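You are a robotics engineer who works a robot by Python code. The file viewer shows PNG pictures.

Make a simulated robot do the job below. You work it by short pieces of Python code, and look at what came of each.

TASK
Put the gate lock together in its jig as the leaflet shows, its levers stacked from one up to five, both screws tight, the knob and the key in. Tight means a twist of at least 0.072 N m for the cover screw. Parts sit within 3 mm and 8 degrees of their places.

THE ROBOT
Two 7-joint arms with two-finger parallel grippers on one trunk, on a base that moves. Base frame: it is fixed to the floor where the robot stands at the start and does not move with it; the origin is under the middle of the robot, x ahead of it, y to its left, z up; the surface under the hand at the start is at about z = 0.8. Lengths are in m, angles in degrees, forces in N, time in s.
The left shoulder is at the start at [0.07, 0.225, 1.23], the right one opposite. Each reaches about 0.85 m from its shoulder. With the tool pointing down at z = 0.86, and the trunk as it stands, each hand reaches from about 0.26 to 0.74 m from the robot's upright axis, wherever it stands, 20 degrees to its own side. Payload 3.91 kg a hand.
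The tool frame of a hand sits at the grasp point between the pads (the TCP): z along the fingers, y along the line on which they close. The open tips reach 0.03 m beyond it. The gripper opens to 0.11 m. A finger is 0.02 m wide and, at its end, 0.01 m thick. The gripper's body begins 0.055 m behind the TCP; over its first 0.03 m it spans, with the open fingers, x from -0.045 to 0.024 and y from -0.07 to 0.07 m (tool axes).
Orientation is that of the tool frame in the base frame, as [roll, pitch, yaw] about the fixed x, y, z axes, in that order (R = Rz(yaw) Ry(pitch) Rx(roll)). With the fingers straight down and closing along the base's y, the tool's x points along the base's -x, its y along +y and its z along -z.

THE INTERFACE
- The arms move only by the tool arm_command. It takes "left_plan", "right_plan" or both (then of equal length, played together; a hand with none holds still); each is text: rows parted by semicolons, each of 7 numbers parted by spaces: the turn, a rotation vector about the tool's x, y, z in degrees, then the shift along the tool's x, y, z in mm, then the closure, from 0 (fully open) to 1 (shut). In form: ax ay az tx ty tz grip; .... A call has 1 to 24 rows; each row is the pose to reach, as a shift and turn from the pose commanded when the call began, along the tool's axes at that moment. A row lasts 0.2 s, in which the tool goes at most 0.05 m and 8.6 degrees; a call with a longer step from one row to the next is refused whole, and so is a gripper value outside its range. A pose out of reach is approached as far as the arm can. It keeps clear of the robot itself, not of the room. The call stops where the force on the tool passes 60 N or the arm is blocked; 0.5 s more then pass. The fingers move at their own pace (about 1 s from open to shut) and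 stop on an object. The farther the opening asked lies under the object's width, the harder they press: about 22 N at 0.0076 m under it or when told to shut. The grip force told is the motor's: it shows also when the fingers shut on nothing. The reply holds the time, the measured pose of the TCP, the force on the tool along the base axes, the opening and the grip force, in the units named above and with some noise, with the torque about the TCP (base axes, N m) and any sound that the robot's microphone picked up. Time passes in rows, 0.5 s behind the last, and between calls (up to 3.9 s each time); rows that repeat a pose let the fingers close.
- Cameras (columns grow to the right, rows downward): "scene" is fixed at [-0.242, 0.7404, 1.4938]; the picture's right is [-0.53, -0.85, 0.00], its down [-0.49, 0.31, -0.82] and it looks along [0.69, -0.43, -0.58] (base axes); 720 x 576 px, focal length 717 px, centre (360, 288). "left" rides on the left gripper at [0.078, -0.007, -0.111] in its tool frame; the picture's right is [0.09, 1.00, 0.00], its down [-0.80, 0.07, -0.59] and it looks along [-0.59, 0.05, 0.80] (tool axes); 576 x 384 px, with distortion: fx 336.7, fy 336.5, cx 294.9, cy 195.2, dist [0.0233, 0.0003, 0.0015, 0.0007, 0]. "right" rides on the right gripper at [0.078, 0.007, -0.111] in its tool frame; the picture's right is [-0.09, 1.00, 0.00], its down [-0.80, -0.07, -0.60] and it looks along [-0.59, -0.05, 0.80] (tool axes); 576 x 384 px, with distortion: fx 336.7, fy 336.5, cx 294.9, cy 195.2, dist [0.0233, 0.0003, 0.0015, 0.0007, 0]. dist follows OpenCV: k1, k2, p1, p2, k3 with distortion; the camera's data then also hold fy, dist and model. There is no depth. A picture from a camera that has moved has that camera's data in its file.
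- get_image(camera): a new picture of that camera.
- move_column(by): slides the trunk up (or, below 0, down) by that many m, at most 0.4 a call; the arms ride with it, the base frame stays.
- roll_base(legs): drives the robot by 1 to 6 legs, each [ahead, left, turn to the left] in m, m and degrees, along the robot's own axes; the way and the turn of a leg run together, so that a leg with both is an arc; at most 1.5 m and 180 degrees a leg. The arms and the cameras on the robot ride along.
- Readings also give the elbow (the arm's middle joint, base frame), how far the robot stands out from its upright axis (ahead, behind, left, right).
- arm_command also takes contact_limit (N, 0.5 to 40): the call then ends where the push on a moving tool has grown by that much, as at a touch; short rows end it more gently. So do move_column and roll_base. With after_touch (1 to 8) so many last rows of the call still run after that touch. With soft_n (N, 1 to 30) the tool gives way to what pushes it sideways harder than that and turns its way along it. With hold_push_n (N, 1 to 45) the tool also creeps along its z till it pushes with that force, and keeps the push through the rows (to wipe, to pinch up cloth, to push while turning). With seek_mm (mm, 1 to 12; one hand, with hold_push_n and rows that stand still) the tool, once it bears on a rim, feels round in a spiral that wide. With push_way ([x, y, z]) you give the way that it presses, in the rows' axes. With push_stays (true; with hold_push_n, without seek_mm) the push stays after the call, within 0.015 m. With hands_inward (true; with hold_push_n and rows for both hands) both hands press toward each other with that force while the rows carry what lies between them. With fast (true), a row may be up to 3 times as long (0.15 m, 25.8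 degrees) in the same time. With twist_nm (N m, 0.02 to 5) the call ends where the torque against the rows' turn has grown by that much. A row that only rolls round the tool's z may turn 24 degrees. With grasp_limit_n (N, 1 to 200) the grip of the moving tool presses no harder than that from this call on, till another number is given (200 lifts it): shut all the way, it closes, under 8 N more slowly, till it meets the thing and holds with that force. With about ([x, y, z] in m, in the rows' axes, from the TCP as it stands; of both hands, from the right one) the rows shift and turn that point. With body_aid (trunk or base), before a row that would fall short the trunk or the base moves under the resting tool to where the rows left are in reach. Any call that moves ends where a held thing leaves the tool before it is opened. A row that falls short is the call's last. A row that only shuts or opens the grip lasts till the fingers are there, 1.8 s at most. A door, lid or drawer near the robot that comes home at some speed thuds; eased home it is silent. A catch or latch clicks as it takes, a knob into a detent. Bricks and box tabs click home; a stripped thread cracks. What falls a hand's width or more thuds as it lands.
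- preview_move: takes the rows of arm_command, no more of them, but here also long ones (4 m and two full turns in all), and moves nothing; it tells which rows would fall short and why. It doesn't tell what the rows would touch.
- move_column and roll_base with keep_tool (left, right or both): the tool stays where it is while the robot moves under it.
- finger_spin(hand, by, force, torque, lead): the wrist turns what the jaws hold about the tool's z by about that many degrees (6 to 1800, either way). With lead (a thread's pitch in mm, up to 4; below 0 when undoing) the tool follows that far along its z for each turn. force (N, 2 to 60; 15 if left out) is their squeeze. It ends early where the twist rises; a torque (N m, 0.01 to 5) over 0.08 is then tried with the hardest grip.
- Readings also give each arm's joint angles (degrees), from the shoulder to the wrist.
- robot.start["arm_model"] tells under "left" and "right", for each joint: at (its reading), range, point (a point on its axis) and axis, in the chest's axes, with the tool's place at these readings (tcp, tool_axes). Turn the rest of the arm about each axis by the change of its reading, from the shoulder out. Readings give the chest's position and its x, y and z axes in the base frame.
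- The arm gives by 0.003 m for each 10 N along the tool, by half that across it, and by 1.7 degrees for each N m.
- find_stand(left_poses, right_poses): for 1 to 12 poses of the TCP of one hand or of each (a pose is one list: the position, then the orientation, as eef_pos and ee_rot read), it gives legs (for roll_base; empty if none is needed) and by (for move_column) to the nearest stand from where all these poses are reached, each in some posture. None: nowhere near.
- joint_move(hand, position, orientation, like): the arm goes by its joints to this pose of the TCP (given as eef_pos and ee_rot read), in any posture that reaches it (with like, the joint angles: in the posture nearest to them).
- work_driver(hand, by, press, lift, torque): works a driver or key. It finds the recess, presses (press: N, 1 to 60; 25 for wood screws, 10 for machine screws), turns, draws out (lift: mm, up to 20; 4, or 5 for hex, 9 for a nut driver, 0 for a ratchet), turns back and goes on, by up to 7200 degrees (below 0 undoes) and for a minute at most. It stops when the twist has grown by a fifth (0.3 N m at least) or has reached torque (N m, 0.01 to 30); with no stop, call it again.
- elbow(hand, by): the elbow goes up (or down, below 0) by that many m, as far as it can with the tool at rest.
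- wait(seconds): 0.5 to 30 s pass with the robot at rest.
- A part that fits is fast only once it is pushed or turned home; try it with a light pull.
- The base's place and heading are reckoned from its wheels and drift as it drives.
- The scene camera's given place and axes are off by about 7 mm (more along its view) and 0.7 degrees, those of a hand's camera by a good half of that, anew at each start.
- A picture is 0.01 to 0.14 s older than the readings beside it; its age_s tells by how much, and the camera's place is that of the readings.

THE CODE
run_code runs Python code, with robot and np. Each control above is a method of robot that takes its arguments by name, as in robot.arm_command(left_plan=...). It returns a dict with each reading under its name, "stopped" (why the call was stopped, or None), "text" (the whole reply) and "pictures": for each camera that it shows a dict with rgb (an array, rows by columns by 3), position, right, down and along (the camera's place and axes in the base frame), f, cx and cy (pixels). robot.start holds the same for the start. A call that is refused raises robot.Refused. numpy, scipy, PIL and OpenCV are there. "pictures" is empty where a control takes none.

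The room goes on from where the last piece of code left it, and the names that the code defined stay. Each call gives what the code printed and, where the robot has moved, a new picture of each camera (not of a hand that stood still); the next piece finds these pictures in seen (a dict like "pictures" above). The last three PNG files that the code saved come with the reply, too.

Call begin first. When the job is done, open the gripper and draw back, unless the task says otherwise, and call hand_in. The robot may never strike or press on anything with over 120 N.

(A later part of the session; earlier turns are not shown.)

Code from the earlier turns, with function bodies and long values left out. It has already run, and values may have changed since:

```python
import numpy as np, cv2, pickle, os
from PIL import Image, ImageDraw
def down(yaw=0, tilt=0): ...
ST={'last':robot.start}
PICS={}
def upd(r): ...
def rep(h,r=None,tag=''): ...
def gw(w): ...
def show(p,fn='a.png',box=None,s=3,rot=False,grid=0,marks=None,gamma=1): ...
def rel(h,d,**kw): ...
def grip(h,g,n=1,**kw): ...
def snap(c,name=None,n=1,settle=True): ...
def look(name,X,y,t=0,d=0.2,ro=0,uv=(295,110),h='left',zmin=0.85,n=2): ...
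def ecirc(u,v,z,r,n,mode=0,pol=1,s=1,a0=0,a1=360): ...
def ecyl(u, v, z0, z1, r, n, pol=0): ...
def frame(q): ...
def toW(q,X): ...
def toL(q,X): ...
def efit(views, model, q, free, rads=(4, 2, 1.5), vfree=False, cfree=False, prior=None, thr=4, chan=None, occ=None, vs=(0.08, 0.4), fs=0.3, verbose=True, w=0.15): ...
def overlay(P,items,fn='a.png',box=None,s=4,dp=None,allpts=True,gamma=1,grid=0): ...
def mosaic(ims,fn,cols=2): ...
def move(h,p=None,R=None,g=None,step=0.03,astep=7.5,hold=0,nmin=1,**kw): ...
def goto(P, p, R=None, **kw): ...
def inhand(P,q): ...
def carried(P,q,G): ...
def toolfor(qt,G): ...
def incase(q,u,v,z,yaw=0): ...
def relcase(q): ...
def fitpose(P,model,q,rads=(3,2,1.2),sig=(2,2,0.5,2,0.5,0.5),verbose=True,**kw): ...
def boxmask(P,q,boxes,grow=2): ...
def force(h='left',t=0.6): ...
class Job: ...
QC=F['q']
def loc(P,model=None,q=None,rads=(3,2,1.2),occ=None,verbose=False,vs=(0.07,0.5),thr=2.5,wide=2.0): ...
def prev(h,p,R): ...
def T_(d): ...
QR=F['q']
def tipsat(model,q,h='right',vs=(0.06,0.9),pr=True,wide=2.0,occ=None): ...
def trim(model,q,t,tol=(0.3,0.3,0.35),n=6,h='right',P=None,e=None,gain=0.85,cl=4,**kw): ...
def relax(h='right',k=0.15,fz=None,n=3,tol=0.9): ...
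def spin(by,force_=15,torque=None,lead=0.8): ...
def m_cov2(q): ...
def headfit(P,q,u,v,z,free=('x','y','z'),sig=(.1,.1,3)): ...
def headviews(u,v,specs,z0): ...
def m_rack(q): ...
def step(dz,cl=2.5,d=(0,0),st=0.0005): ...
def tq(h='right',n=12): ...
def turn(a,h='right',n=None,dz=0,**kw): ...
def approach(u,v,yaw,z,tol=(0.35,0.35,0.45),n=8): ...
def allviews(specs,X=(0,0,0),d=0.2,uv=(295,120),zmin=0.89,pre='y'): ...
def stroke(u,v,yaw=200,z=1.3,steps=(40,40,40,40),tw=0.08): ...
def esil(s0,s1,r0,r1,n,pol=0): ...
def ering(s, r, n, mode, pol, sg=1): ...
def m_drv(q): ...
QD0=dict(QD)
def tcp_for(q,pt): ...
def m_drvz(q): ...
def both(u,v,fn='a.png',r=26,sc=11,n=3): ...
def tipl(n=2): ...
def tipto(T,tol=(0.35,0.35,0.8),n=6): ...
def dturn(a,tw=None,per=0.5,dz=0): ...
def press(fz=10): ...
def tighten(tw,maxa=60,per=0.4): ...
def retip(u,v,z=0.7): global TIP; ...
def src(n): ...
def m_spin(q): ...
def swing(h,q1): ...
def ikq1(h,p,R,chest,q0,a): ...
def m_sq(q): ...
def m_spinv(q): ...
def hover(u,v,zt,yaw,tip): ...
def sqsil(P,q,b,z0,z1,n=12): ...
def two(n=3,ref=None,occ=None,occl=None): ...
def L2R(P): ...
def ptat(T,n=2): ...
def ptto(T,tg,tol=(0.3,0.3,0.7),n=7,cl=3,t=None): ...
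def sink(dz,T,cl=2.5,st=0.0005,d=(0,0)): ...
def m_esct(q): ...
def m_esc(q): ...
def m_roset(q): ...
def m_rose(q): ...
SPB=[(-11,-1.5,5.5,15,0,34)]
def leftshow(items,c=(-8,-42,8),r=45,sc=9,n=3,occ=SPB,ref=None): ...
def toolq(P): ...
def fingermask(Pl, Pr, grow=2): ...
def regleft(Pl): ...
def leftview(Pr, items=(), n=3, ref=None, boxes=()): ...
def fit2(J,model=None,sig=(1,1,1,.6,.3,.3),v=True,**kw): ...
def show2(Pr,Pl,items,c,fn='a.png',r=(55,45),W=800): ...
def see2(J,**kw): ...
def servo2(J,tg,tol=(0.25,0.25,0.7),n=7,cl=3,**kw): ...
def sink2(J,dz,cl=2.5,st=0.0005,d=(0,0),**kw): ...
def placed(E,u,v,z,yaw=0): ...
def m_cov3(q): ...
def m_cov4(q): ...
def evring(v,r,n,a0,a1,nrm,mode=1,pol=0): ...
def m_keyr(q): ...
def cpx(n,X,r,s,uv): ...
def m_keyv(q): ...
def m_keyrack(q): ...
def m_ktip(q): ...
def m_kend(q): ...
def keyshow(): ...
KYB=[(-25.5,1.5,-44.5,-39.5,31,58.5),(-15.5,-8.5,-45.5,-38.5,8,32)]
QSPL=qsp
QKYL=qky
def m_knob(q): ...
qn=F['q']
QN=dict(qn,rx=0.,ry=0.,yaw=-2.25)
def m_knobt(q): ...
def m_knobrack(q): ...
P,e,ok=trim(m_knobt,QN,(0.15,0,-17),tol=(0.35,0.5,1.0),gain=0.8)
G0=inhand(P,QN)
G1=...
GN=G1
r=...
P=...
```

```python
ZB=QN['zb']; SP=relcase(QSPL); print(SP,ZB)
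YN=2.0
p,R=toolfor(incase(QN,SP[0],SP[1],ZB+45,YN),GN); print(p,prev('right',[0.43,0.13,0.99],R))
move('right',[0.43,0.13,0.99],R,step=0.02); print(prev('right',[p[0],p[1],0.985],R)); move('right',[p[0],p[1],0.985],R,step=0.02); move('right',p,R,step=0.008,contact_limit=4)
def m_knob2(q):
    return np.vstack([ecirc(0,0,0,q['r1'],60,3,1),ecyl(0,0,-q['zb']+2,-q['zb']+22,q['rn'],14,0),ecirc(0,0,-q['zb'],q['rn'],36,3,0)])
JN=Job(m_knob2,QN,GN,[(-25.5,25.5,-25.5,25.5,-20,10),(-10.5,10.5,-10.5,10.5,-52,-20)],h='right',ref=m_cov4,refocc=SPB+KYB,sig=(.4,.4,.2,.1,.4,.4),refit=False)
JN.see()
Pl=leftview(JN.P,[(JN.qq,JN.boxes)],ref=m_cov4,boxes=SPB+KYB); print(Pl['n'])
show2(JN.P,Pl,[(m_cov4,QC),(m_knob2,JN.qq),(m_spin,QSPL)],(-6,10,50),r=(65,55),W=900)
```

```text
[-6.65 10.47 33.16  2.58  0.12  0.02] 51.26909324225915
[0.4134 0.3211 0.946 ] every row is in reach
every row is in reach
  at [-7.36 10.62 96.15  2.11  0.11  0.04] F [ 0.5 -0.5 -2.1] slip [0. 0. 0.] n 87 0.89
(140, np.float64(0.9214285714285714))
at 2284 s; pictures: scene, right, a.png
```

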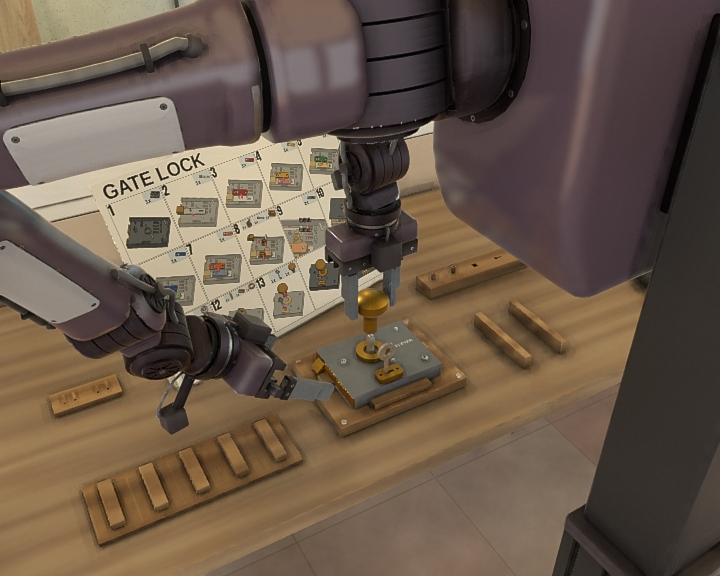

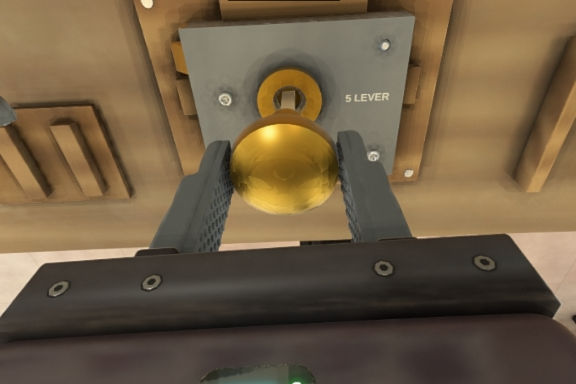

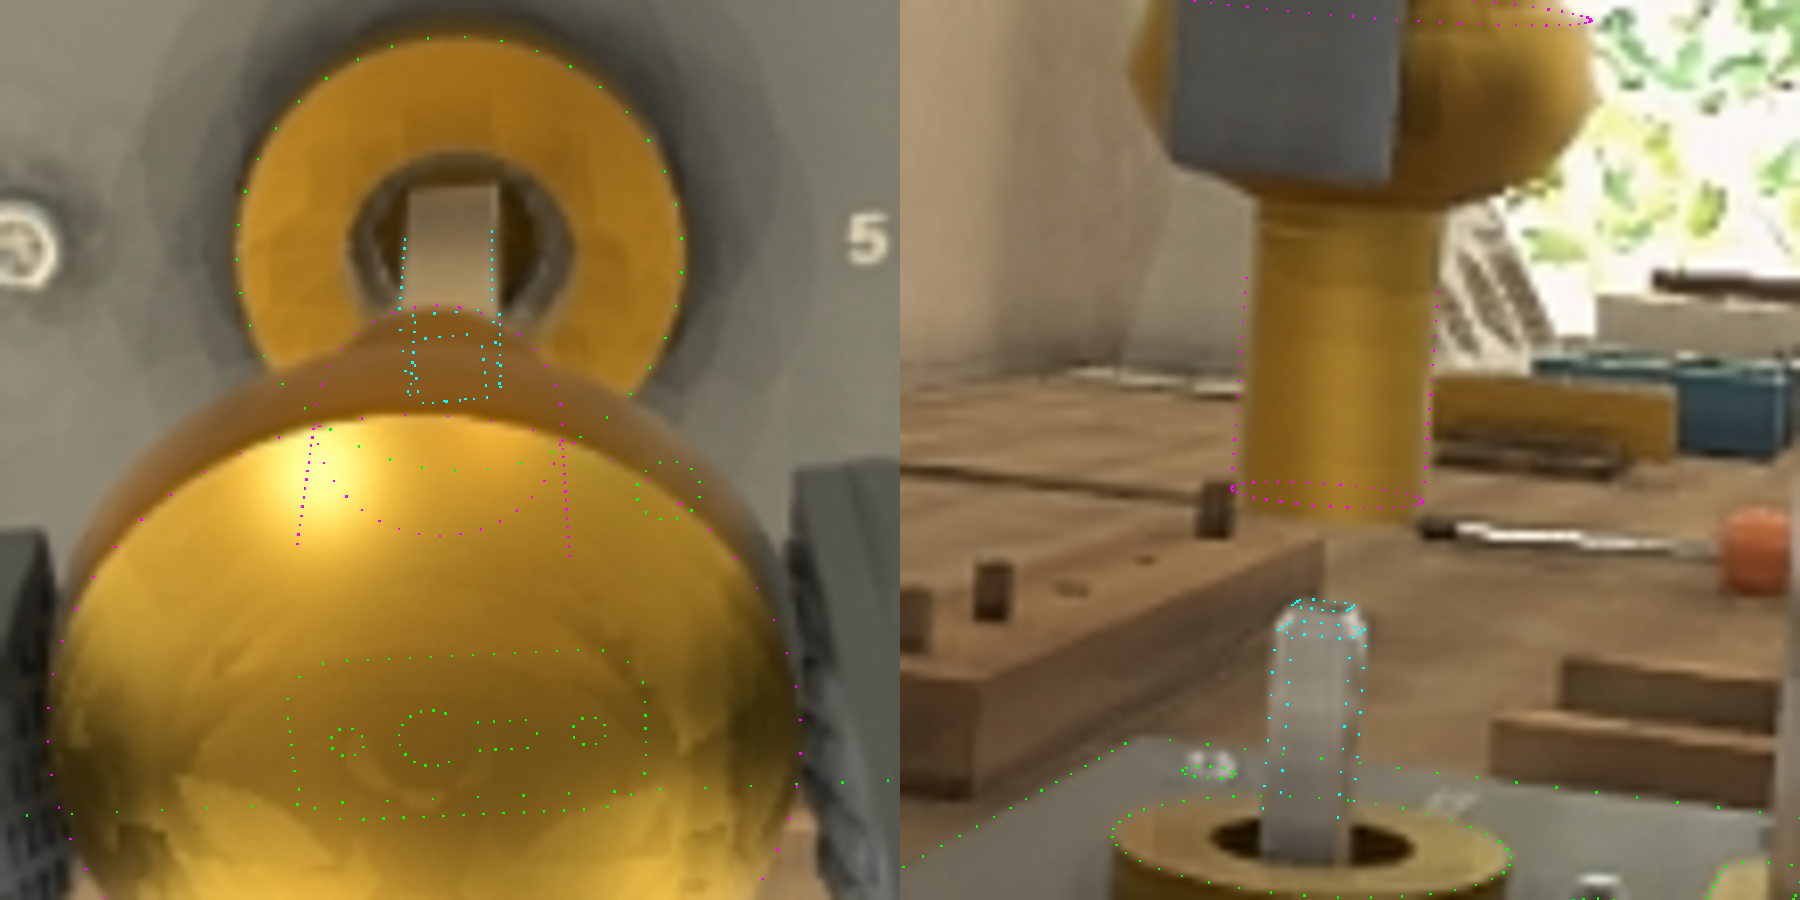

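```python
def m_knob3(q): return np.vstack([ecirc(0,0,0,q['r1'],60,3,1),ecyl(0,0,-q['zb']+2,-q['zb']+24,9.9,16,0),ecirc(0,0,-q['zb'],q['rn'],36,3,0)])
JN.model=m_knob3
K2=dict(sig=(.6,.6,.3,.1,.25,.25),thr=3)
ok=servo2(JN,(SP[0],SP[1],88.2),tol=(0.35,0.35,0.8),n=7,**K2)
print(ok)
t=JN.r2
if np.abs(t[:2]-SP[:2]).max()<0.6: st=sink2(JN,-8,cl=3,st=0.0005,d=SP[:2]-t[:2],**K2)
show2(JN.P,JN.Pl,[(m_cov4,QC),(m_knob3,JN.q2),(m_spin,QSPL)],(-6,10,42),r=(65,50),W=900)
```

```text
at [-7.31 10.7  96.18  2.1   0.11  0.04] F [-0.8  0.4 -1.8] slip [ 0. -0.  0.] n 86 0.92
  two-view [-7.28 10.51 95.92  2.1  -0.13 -0.02] left reg (137, np.float64(0.948905109489051)) in hand [ 0.04  0.26 12.68]
  at [-6.66  9.59 89.14  2.06  0.09  0.07] F [ 0.7 -0.1 -1.8] slip [ 0. -0.  0.] n 86 0.97
  two-view [-6.65  9.42 88.93  2.06 -0.17  0.04] left reg (140, np.float64(0.9214285714285714)) in hand [ 0.06  0.24 12.64]
  at [-6.7  10.44 88.57  2.09  0.06  0.11] F [ 0.5  0.4 -1.3] slip [-0.  0.  0.] n 86 0.94
  two-view [-6.67 10.27 88.33  2.09 -0.16  0.08] left reg (139, np.float64(0.9280575539568345)) in hand [ 0.05  0.25 12.67]
True
free [] [0.0, -0.4, -1.5]
  at [-7.05 10.99 80.85  2.09  0.05  0.  ] F [ 0.3 -0.1 -1.7] slip [ 0. -0. -0.] n 85 0.89
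  two-view [-7.05 11.02 80.83  2.09  0.26  0.05] left reg (136, np.float64(0.9117647058823529)) in hand [ 0.26  0.23 12.44]
at 2292 s; pictures: scene, right, a.png
```

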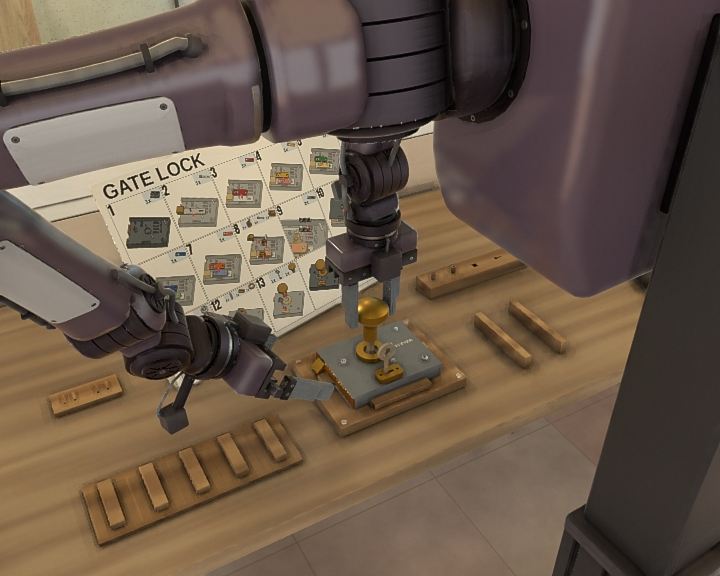

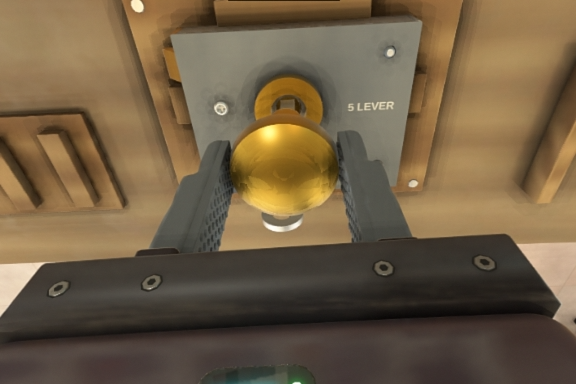

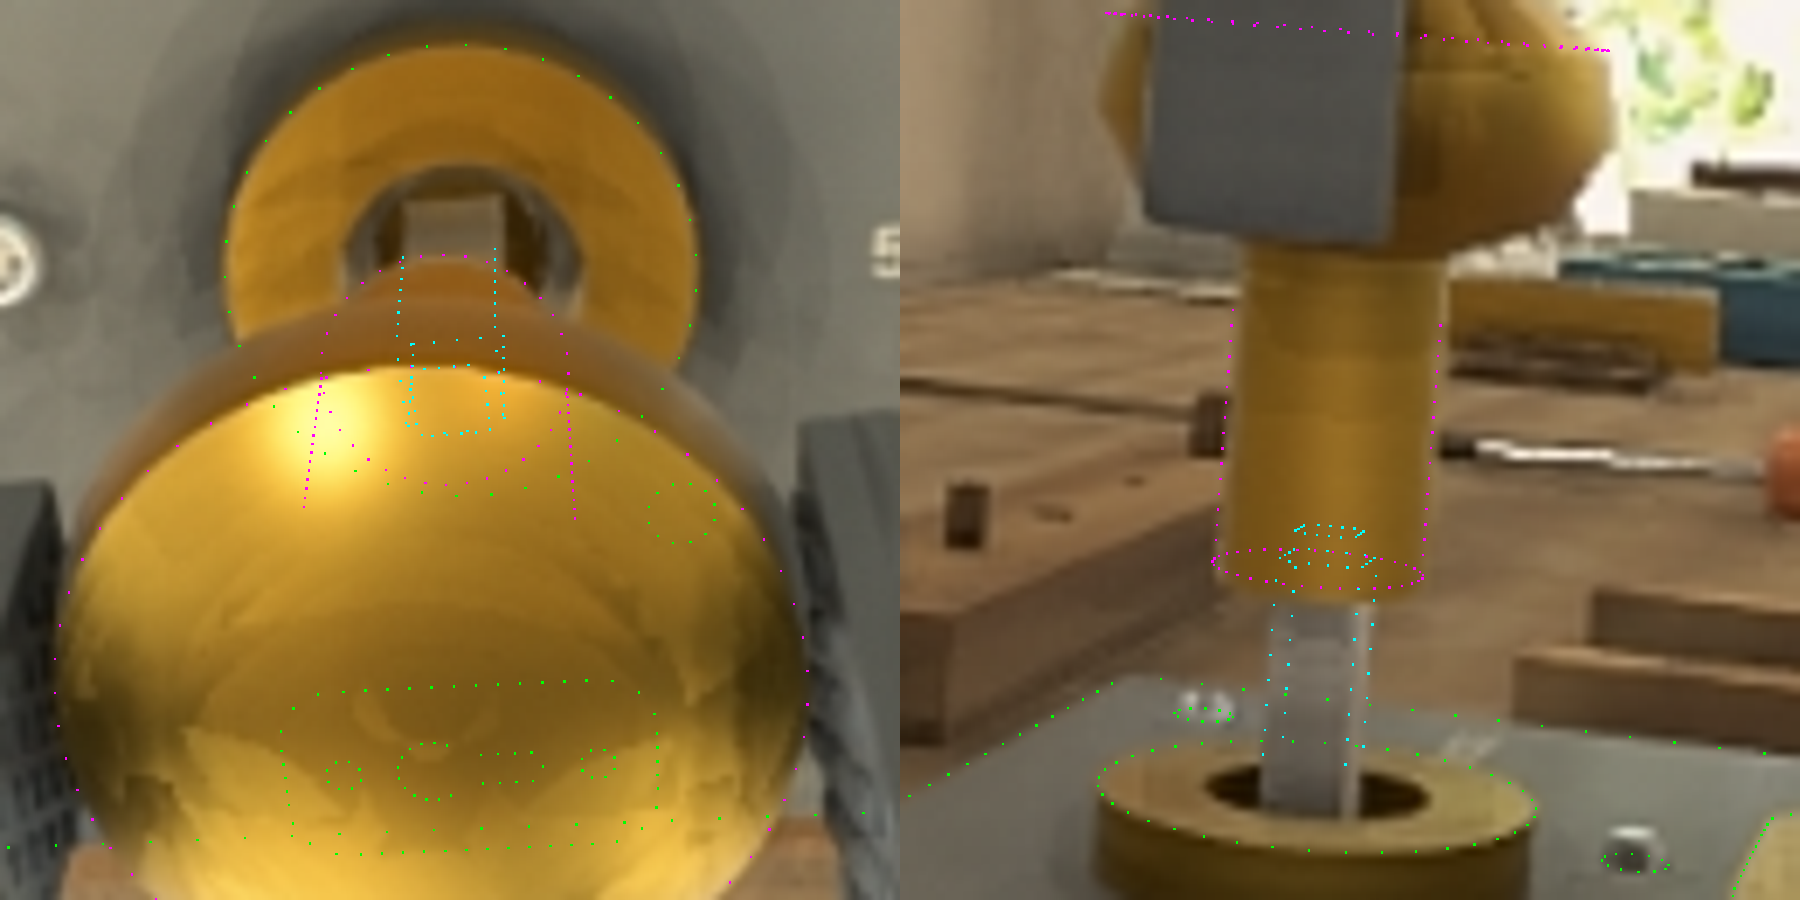

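```python
for dz in (-9,-8,-6,-8):
    t=JN.r2; d=np.clip(np.array([-6.25,10.25])-t[:2],-0.6,0.6)
    st=sink2(JN,dz,cl=4,st=0.0006,d=d,**K2)
    if st: break
show2(JN.P,JN.Pl,[(m_cov4,QC),(m_knob3,JN.q2)],(-6,10,30),r=(65,50),W=900)
```

```text
free [] [-0.4, -1.0, -0.7]
  at [-5.69  9.85 72.32  2.06  0.06  0.1 ] F [ 0.7 -0.1 -1.6] slip [ 0. -0. -0.] n 81 0.94
  two-view [-5.67  9.9  72.39  2.06  0.22  0.12] left reg (130, np.float64(0.9307692307692308)) in hand [ 0.29  0.25 12.36]
free [] [0.2, 0.3, -1.6]
  at [-6.93 10.24 64.22  2.1   0.06  0.07] F [ 0.  -0.4 -1.1] slip [-0.  0.  0.] n 78 0.92
  two-view [-6.91 10.18 64.05  2.1   0.17  0.02] left reg (122, np.float64(0.9508196721311475)) in hand [ 0.17  0.25 12.61]
free [] [1.3, -0.2, -1.5]
  at [-6.13 10.78 58.03  2.1   0.04  0.04] F [ 0.3 -0.1 -1.7] slip [-0. -0. -0.] n 74 0.92
  two-view [-6.08 10.9  58.37  2.1  -0.21  0.04] left reg (115, np.float64(0.9565217391304348)) in hand [ 0.35  0.29 12.09]
stop [] [0.2, 0.3, -0.9]
  at [-6.45 11.   56.    2.09  0.02  0.05] F [-0.4  1.2 -0.9] slip [0. 0. 0.] n 76 0.91
  two-view [-6.4  11.04 55.98  2.09  0.03 -0.01] left reg (114, np.float64(0.9473684210526315)) in hand [ 0.26  0.28 12.45]
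at 2305 s; pictures: scene, right, a.png
```

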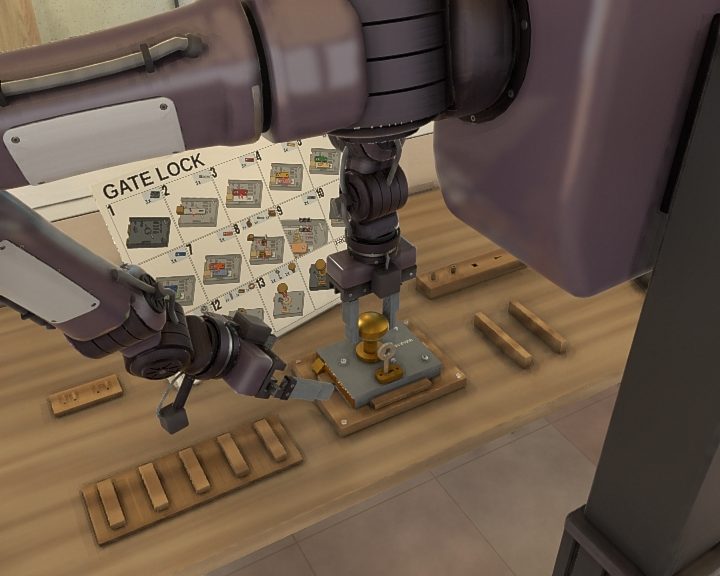

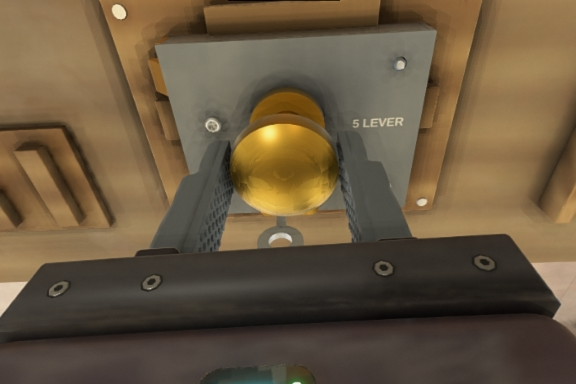

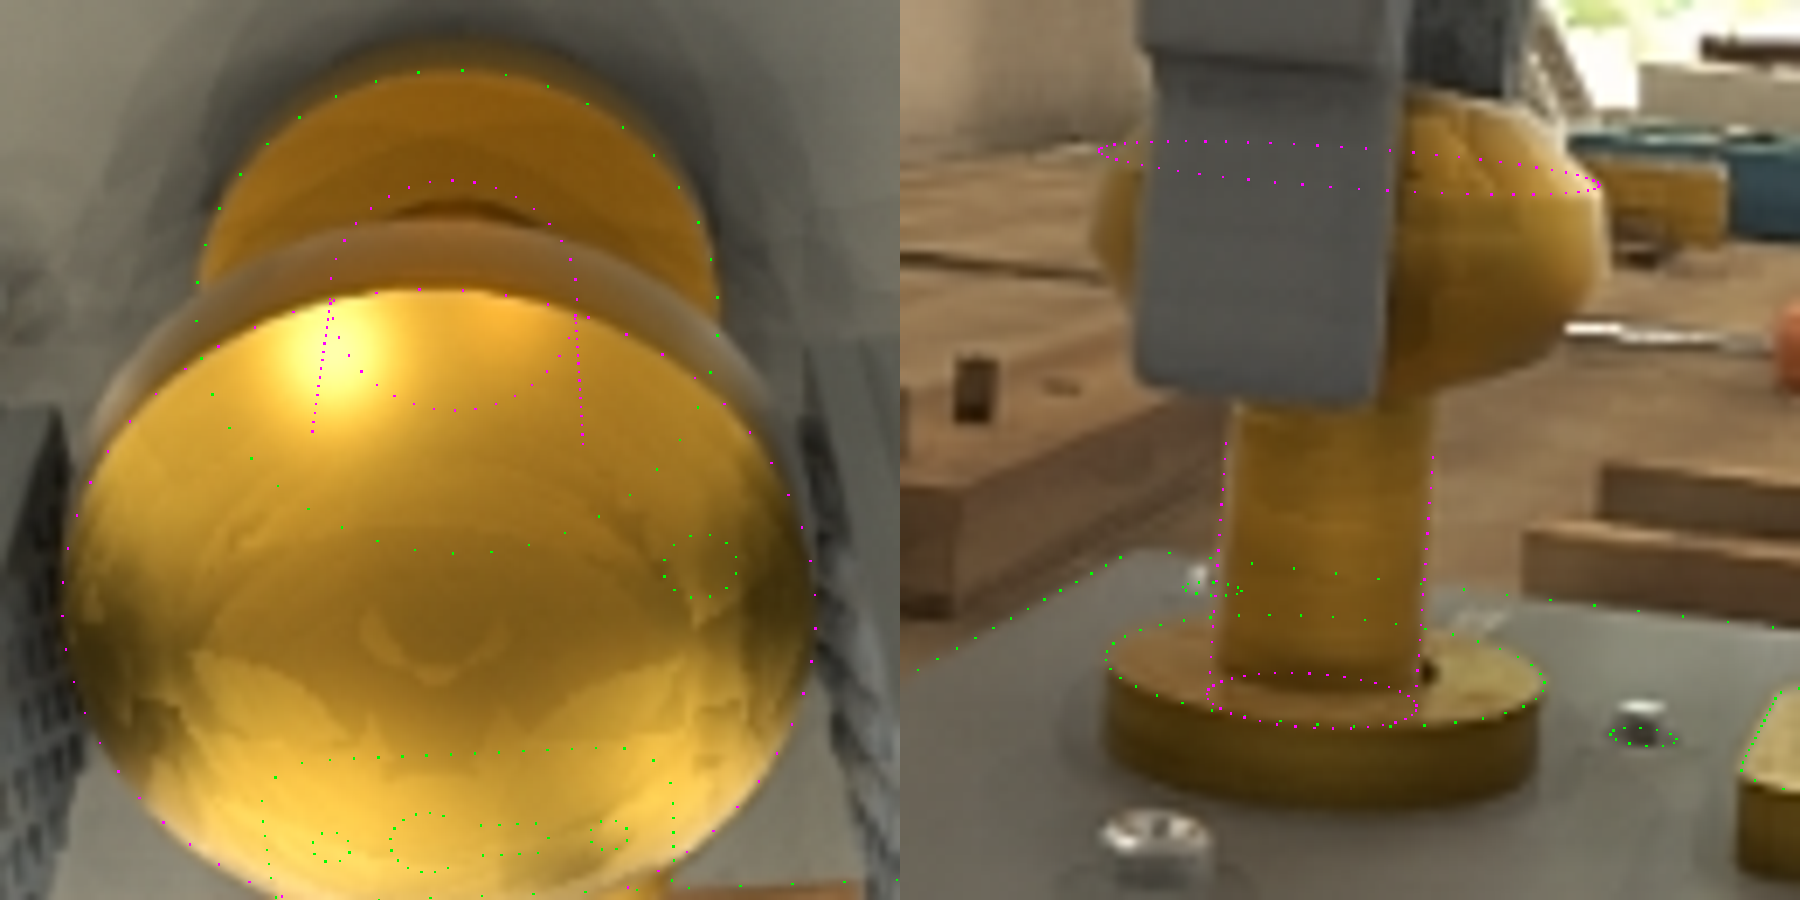

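```python
t=JN.r2
rel('right',frame(QC)[1]@np.array([-6.1-t[0],10.15-t[1],0.3])/1000,step=0.001,hold=1); see2(JN,**K2)
st=sink2(JN,-6,cl=12,st=0.0005,**K2)
print(ST['last']['text'][-300:])
show2(JN.P,JN.Pl,[(m_cov4,QC),(m_knob3,JN.q2)],(-6,10,30),r=(65,50),W=900)
```

```text
at [-5.82 10.41 56.24  2.07  0.07  0.06] F [-0.3  0.7 -1.4] slip [-0. -0.  0.] n 75 0.93
  two-view [-5.79 10.36 56.02  2.07  0.06 -0.  ] left reg (117, np.float64(0.9316239316239316)) in hand [ 0.18  0.26 12.65]
stop [] [-0.4, 0.1, -0.5]
  at [-6.44 10.17 56.15  2.03 -0.18 -0.38] F [-0.5 -0.1  0.5] slip [-0.  0.  0.] n 75 0.92
  two-view [-6.44 10.07 56.22  2.03 -0.17 -0.34] left reg (115, np.float64(0.9304347826086956)) in hand [ 0.13  0.23 12.36]
0.9, 6.5]
right_elbow: [0.4536, 0.0694, 1.2961]
trunk travel left (down, up): [-0.847, 0.093]
robot x, y, heading: [0.0927, 0.2628, 0.1]
stands out: [0.426, 0.265, 0.591, 0.285]
chest position: [0.0922, 0.2629, 1.353]
chest axes: [[1.0, -0.0002, -0.0015], [0.0002, 1.0, -0.001], [0.0015, 0.001, 1.0]]
at 2310 s; pictures: scene, a.png
```

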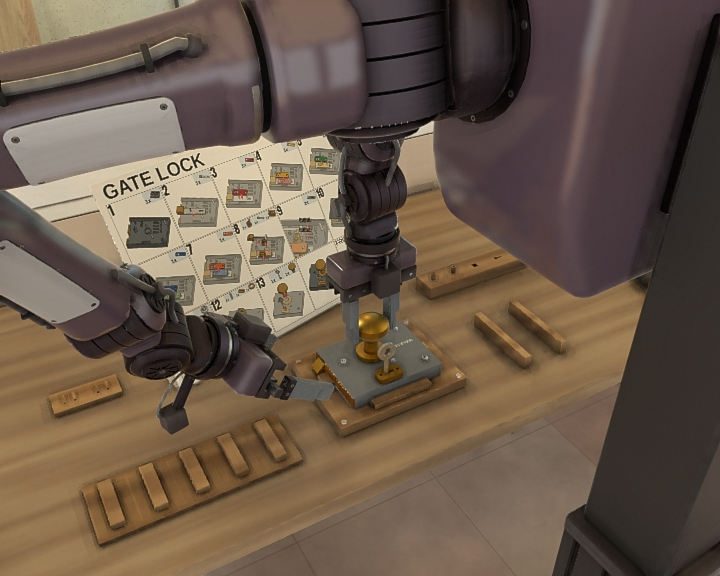

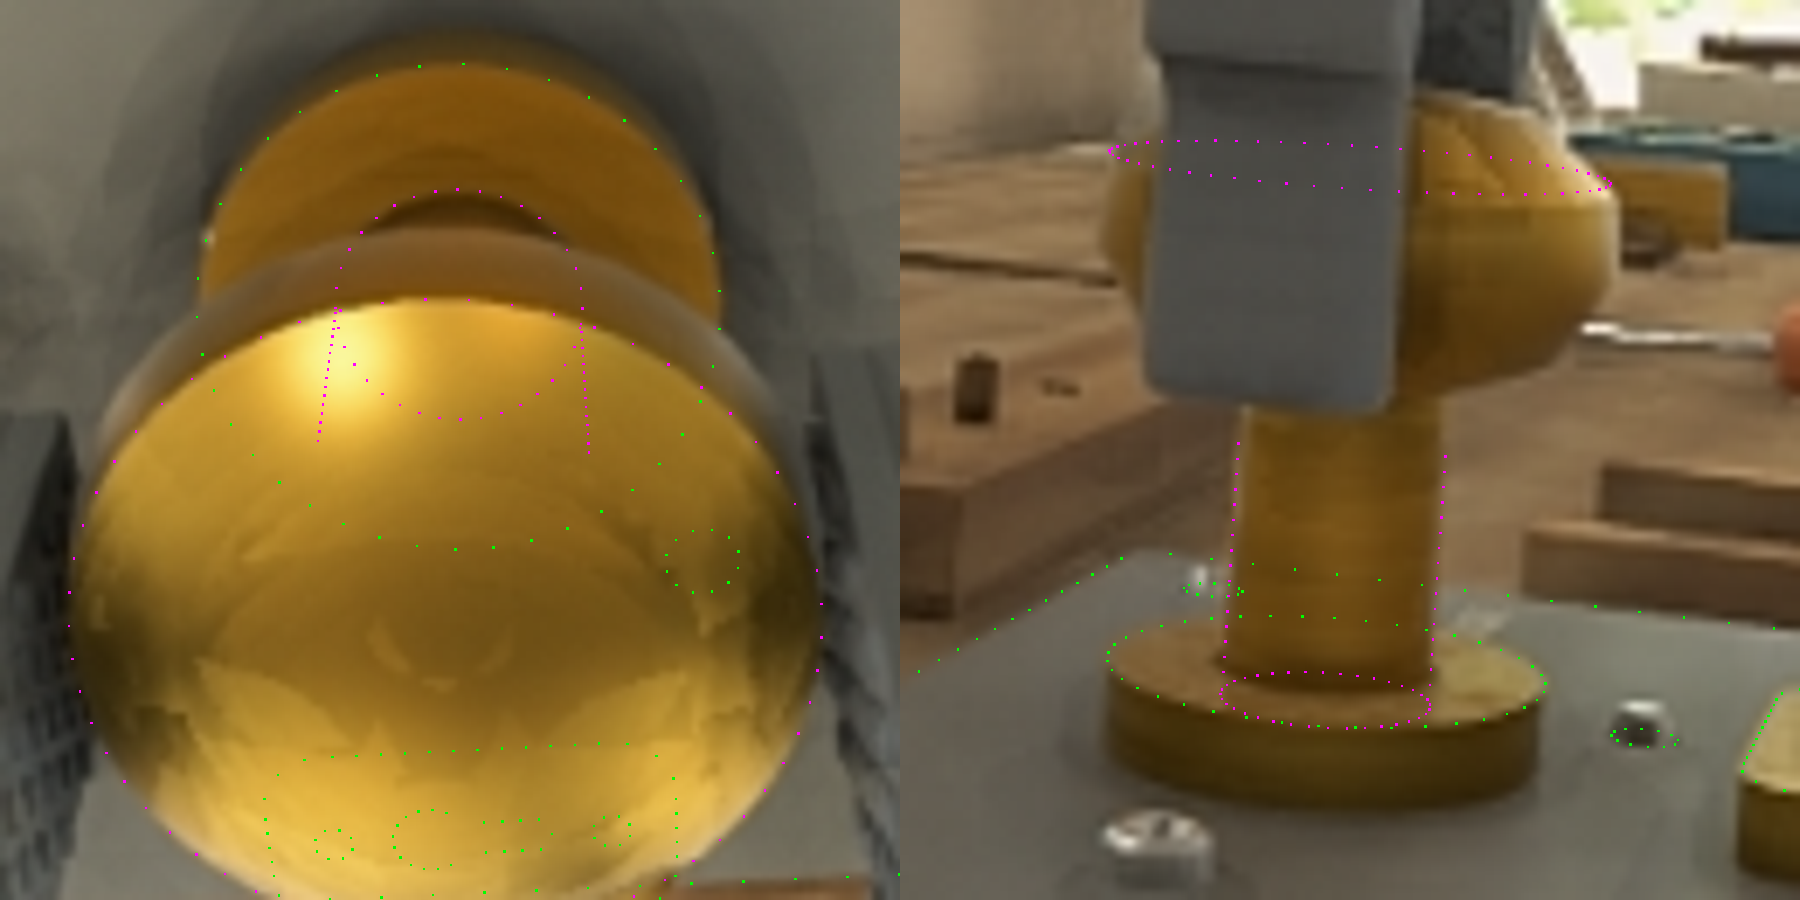

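```python
grip('right',gw(0.066)); rel('right',[0,0,0.035],step=0.005); rel('right',[0,0,0.02],step=0.01); grip('right',gw(0.11))
Xf=toW(QC,[-6,-5,25]); FV=[]
for i,(y,t) in enumerate([(180,0),(135,-10),(90,-15),(225,-10),(270,-10),(315,-15)]):
    n='z%d'%i
    if look(n,Xf,y,t,0.21,h='right',zmin=0.925,n=3,uv=(290,105)) is not None: FV.append(n)
KNB=[(-31,19,-15,35,33,66),(-16.5,4.5,-0.5,20.5,8,35)]
V=[PICS[n] for n in FV]
for P in V: loc(P,model=m_cov4,q=QC,occ=lambda P,q:boxmask(P,QC,KNB+KYB,1),vs=(0.07,0.6),verbose=True)
qn2={k:float(v) for k,v in incase(QN,-6.3,10.1,55.5,0).items()}
qn2=efit(V,lambda q:ecirc(0,0,0,q['r1'],60,3,1),qn2,['x','y','z'],(3,2,1.2),thr=3)['q']; print('knob',relcase(qn2))
qky=efit(V,m_keyr,QKYL,['x','y','z','yaw','rx','ry'],(2,1.2),thr=2.5,occ=lambda P,q:boxmask(P,QC,KNB[:1],1))['q']; print('key',relcase(qky))
mosaic([show(P,None,(130,0,450,240),2).rotate(180) for P in V],'a.png',3)
show(snap('left','tl',3),None,(150,20,450,220),5).rotate(180).save('b.png')
```

```text
z0 [0.396  0.3182 0.955 ] [85.0, -0.4, -111.6, 102.3, -69.8, -9.3, 11.8] [0.0921, 0.2626, 1.352]
z1 [0.4052 0.3102 0.9563] [78.2, 10.6, -104.4, 102.7, -68.8, -8.1, 45.2] [0.0927, 0.2631, 1.3516]
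z2 [0.3955 0.3012 0.9566] [70.7, 20.6, -100.1, 112.6, -65.0, -23.0, 85.2] [0.0926, 0.263, 1.3521]
z3 [0.409  0.3279 0.9563] [91.5, -9.9, -116.6, 91.0, -68.9, 9.2, -34.6] [0.0925, 0.2625, 1.3485]
z4 [0.4009 0.3334 0.9563] [96.5, -16.6, -120.9, 93.7, -66.4, 7.6, -71.2] [0.0912, 0.2635, 1.3489]
z5 [0.3861 0.3368 0.9566] [92.7, -21.0, -119.3, 96.5, -74.1, -5.5, -107.7] [0.0931, 0.2631, 1.3541]
loc n 67 med 0.09 inl 0.90 [ 0.01  0.01 -0.    0.04  0.21  0.18]
loc n 55 med 0.12 inl 0.82 [ 0.01 -0.04 -0.02  0.67  0.41 -0.4 ]
loc n 100 med 0.10 inl 0.93 [ 0.02 -0.02 -0.    0.25  0.28  0.4 ]
loc n 72 med 0.10 inl 0.92 [-0.01 -0.02 -0.01  0.44  0.25  0.49]
loc n 86 med 0.09 inl 0.95 [ 0.01 -0.01 -0.01 -0.03  0.25 -0.01]
loc n 103 med 0.10 inl 0.85 [ 0.03  0.   -0.01 -0.35  0.72  0.18]
n 141 med 0.1 inl 0.99 x=413.11(0.05) y=320.48(0.05) z=892.45(0.09) 
knob [-6.2   9.89 55.14  0.    0.    0.  ]
n 374 med 0.11 inl 0.91 x=362.04(0.03) y=328.79(0.06) z=882.25(0.07) yaw=-2.34(0.26) rx=0.09(0.11) ry=0.39(0.32) 
key [-12.3  -41.49  44.94   0.14   0.09   0.39]
at 2330 s; pictures: scene, right, a.png, b.png
```

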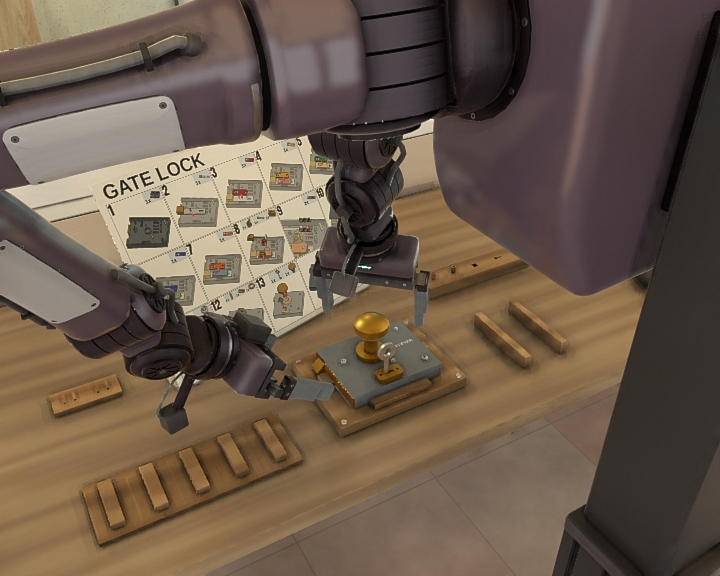

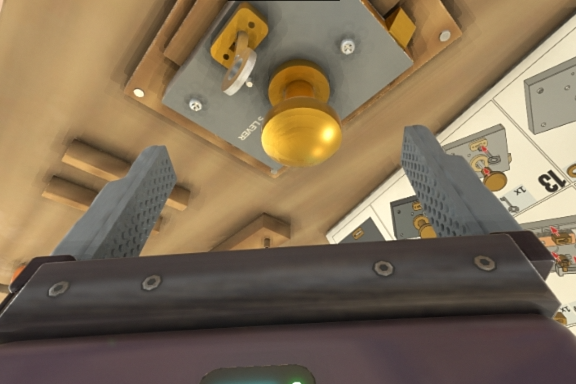

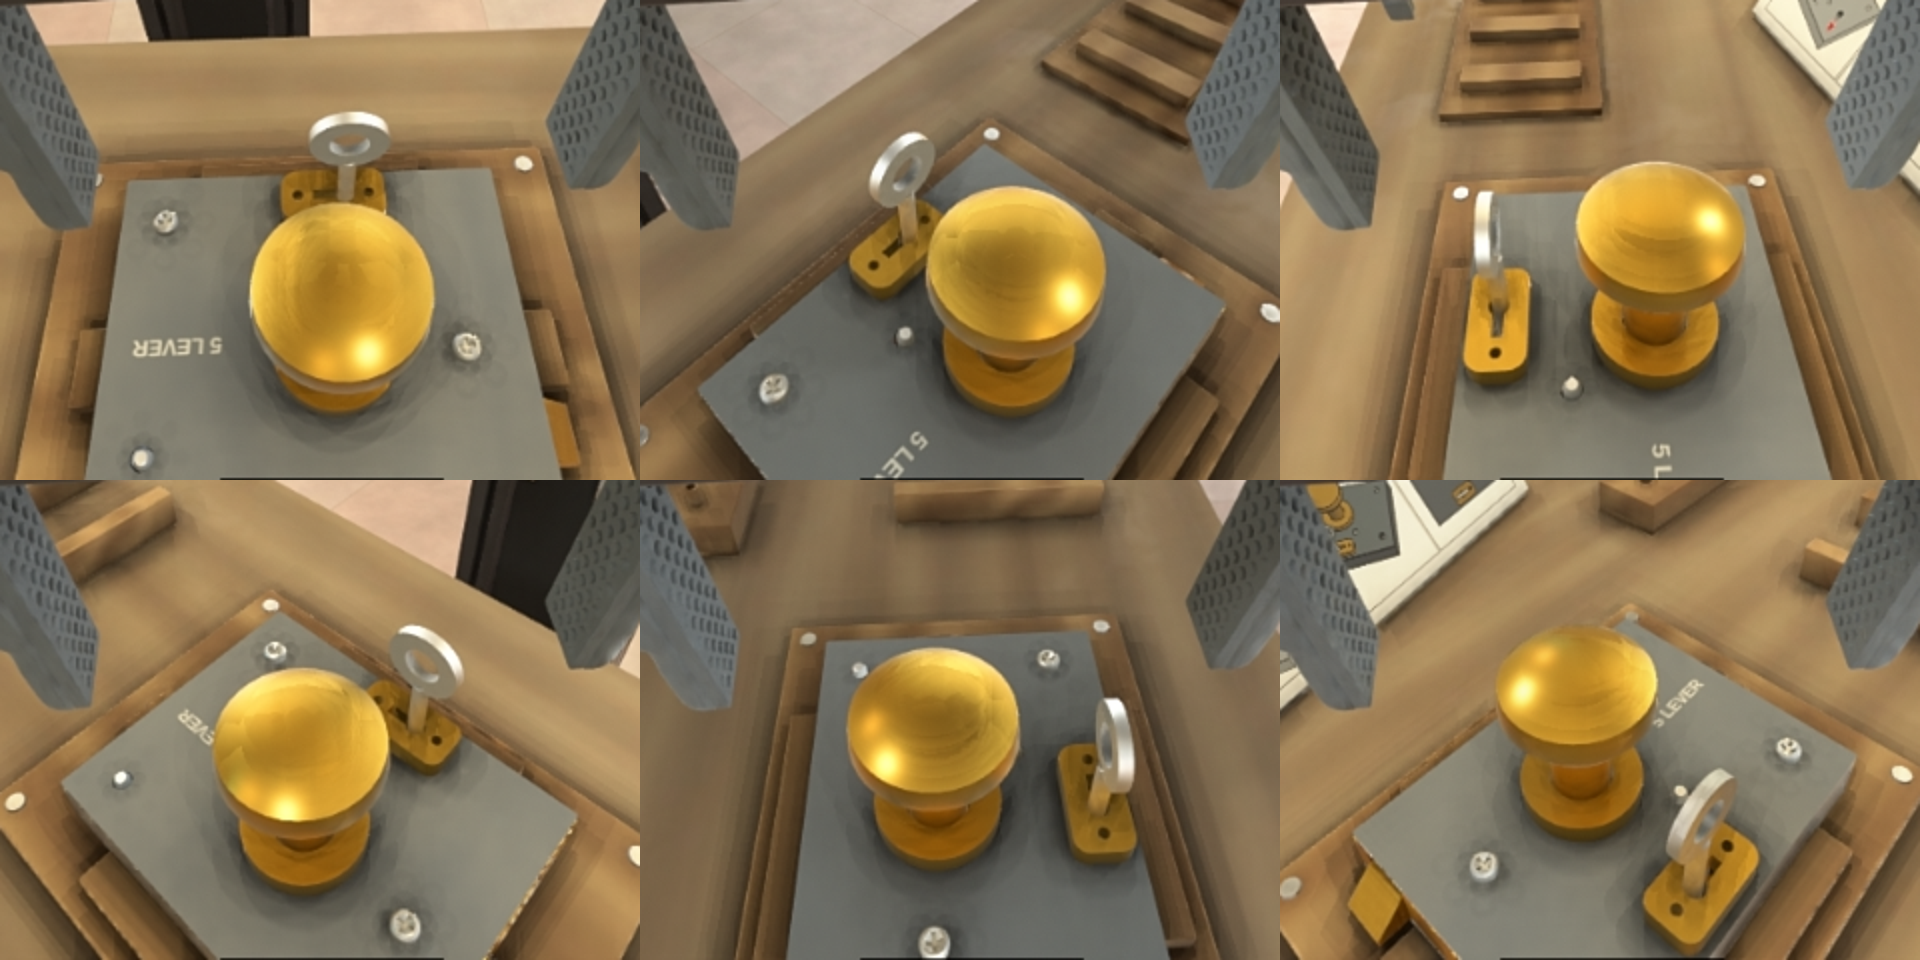

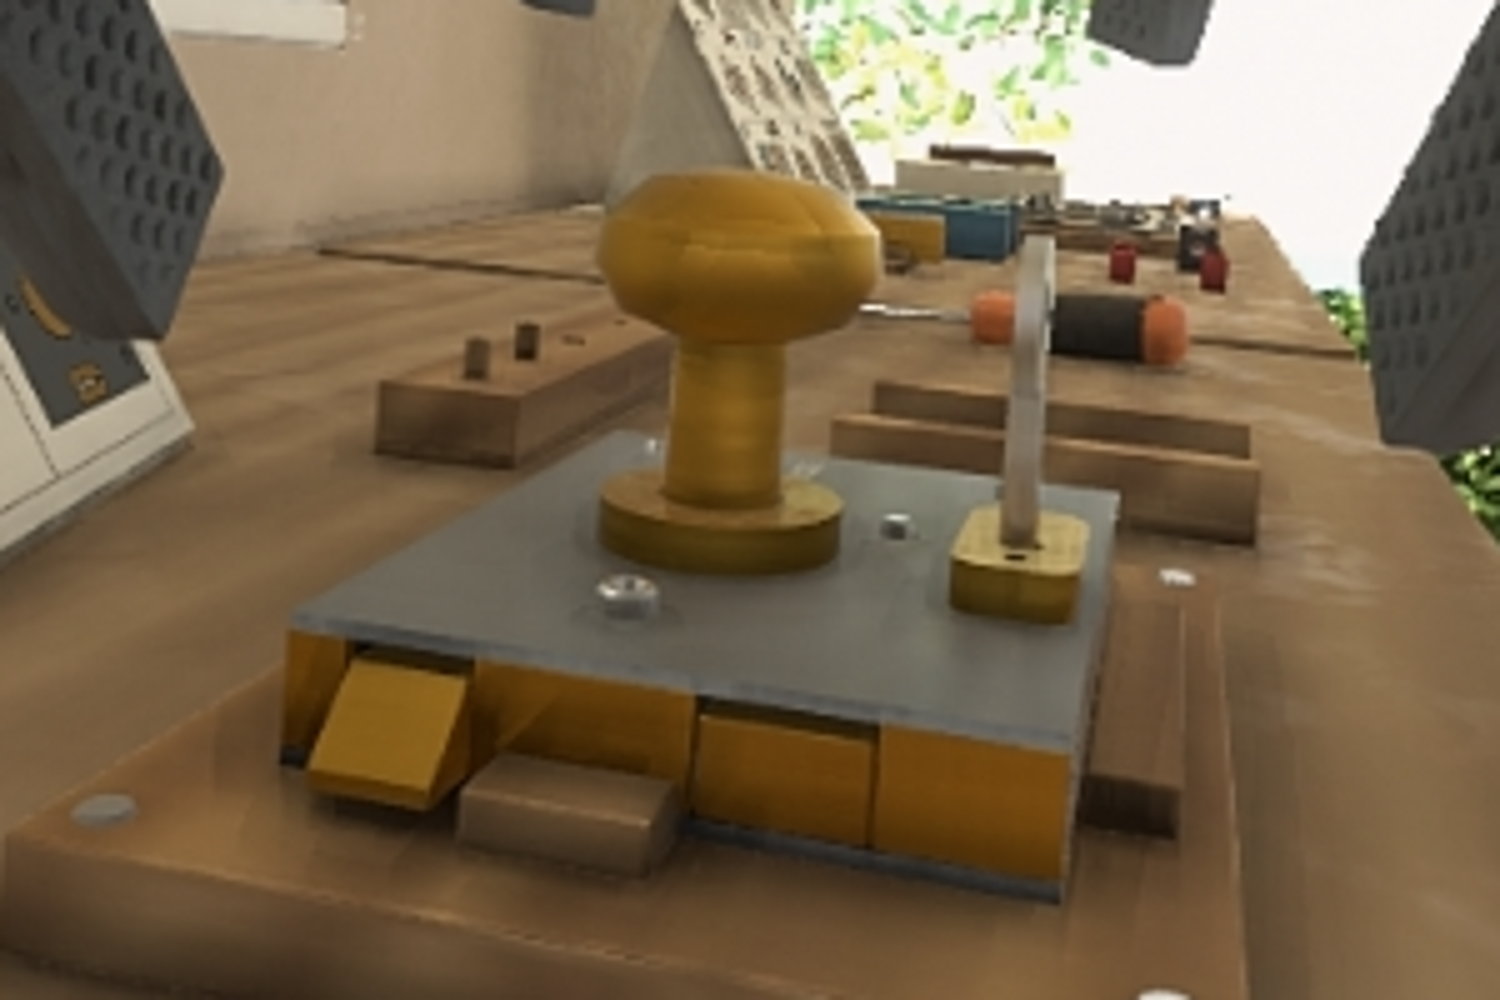

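```python
rel('right',[0,-0.02,0.05]); print(prev('right',[0.42,0.02,1.04],down(200))); move('right',[0.41,0.18,1.02],down(260)); move('right',[0.42,0.0,1.02],down(190))
print(prev('left',[0.38,0.56,1.0],down(270,-25))); move('left',[0.38,0.52,0.96],down(275,-45)); move('left',[0.38,0.60,1.03],down(270,-15))
upd(robot.wait(seconds=3)); rep('left'); rep('right')
S=snap('scene','send',3); Rr_=snap('right','rend',2); Ll_=snap('left','lend',2)
mosaic([Image.fromarray(robot.start['pictures']['scene']['rgb']),Image.fromarray(S['rgb'])],'a.png',2)
move('right',[0.42,-0.15,1.02],down(170)); P=snap('right','drvend',2); q=fitpose(P,m_drv,QD0,rads=(5,3,2,1.2),sig=(4,4,.3,3,.1,.3)); overlay(P,[(m_drv,QD0)],'b.png',(100,0,480,260),3)
```

```text
every row is in reach
every row is in reach
 left pos [0.3805, 0.6, 1.0273] rot [179.7, 15.0, 89.9] F [0.5, -0.4, 1.0] T [0.01, -0.02, 0.04] w 0.1096 gf 0.0 stop None {}
 right pos [0.4201, 0.0009, 1.02] rot [179.8, 0.1, 9.8] F [0.7, -0.3, -0.1] T [0.01, -0.04, 0.01] w 0.11 gf 0.0 stop None {}
n 46 med 0.15 inl 0.83 x=410.92(0.39) y=-214.07(0.16) z=810.82(0.30) yaw=74.23(0.18) rx=-0.00(0.10) ry=3.06(0.30) 
at 2346 s; pictures: scene, right, left, a.png, b.png
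```

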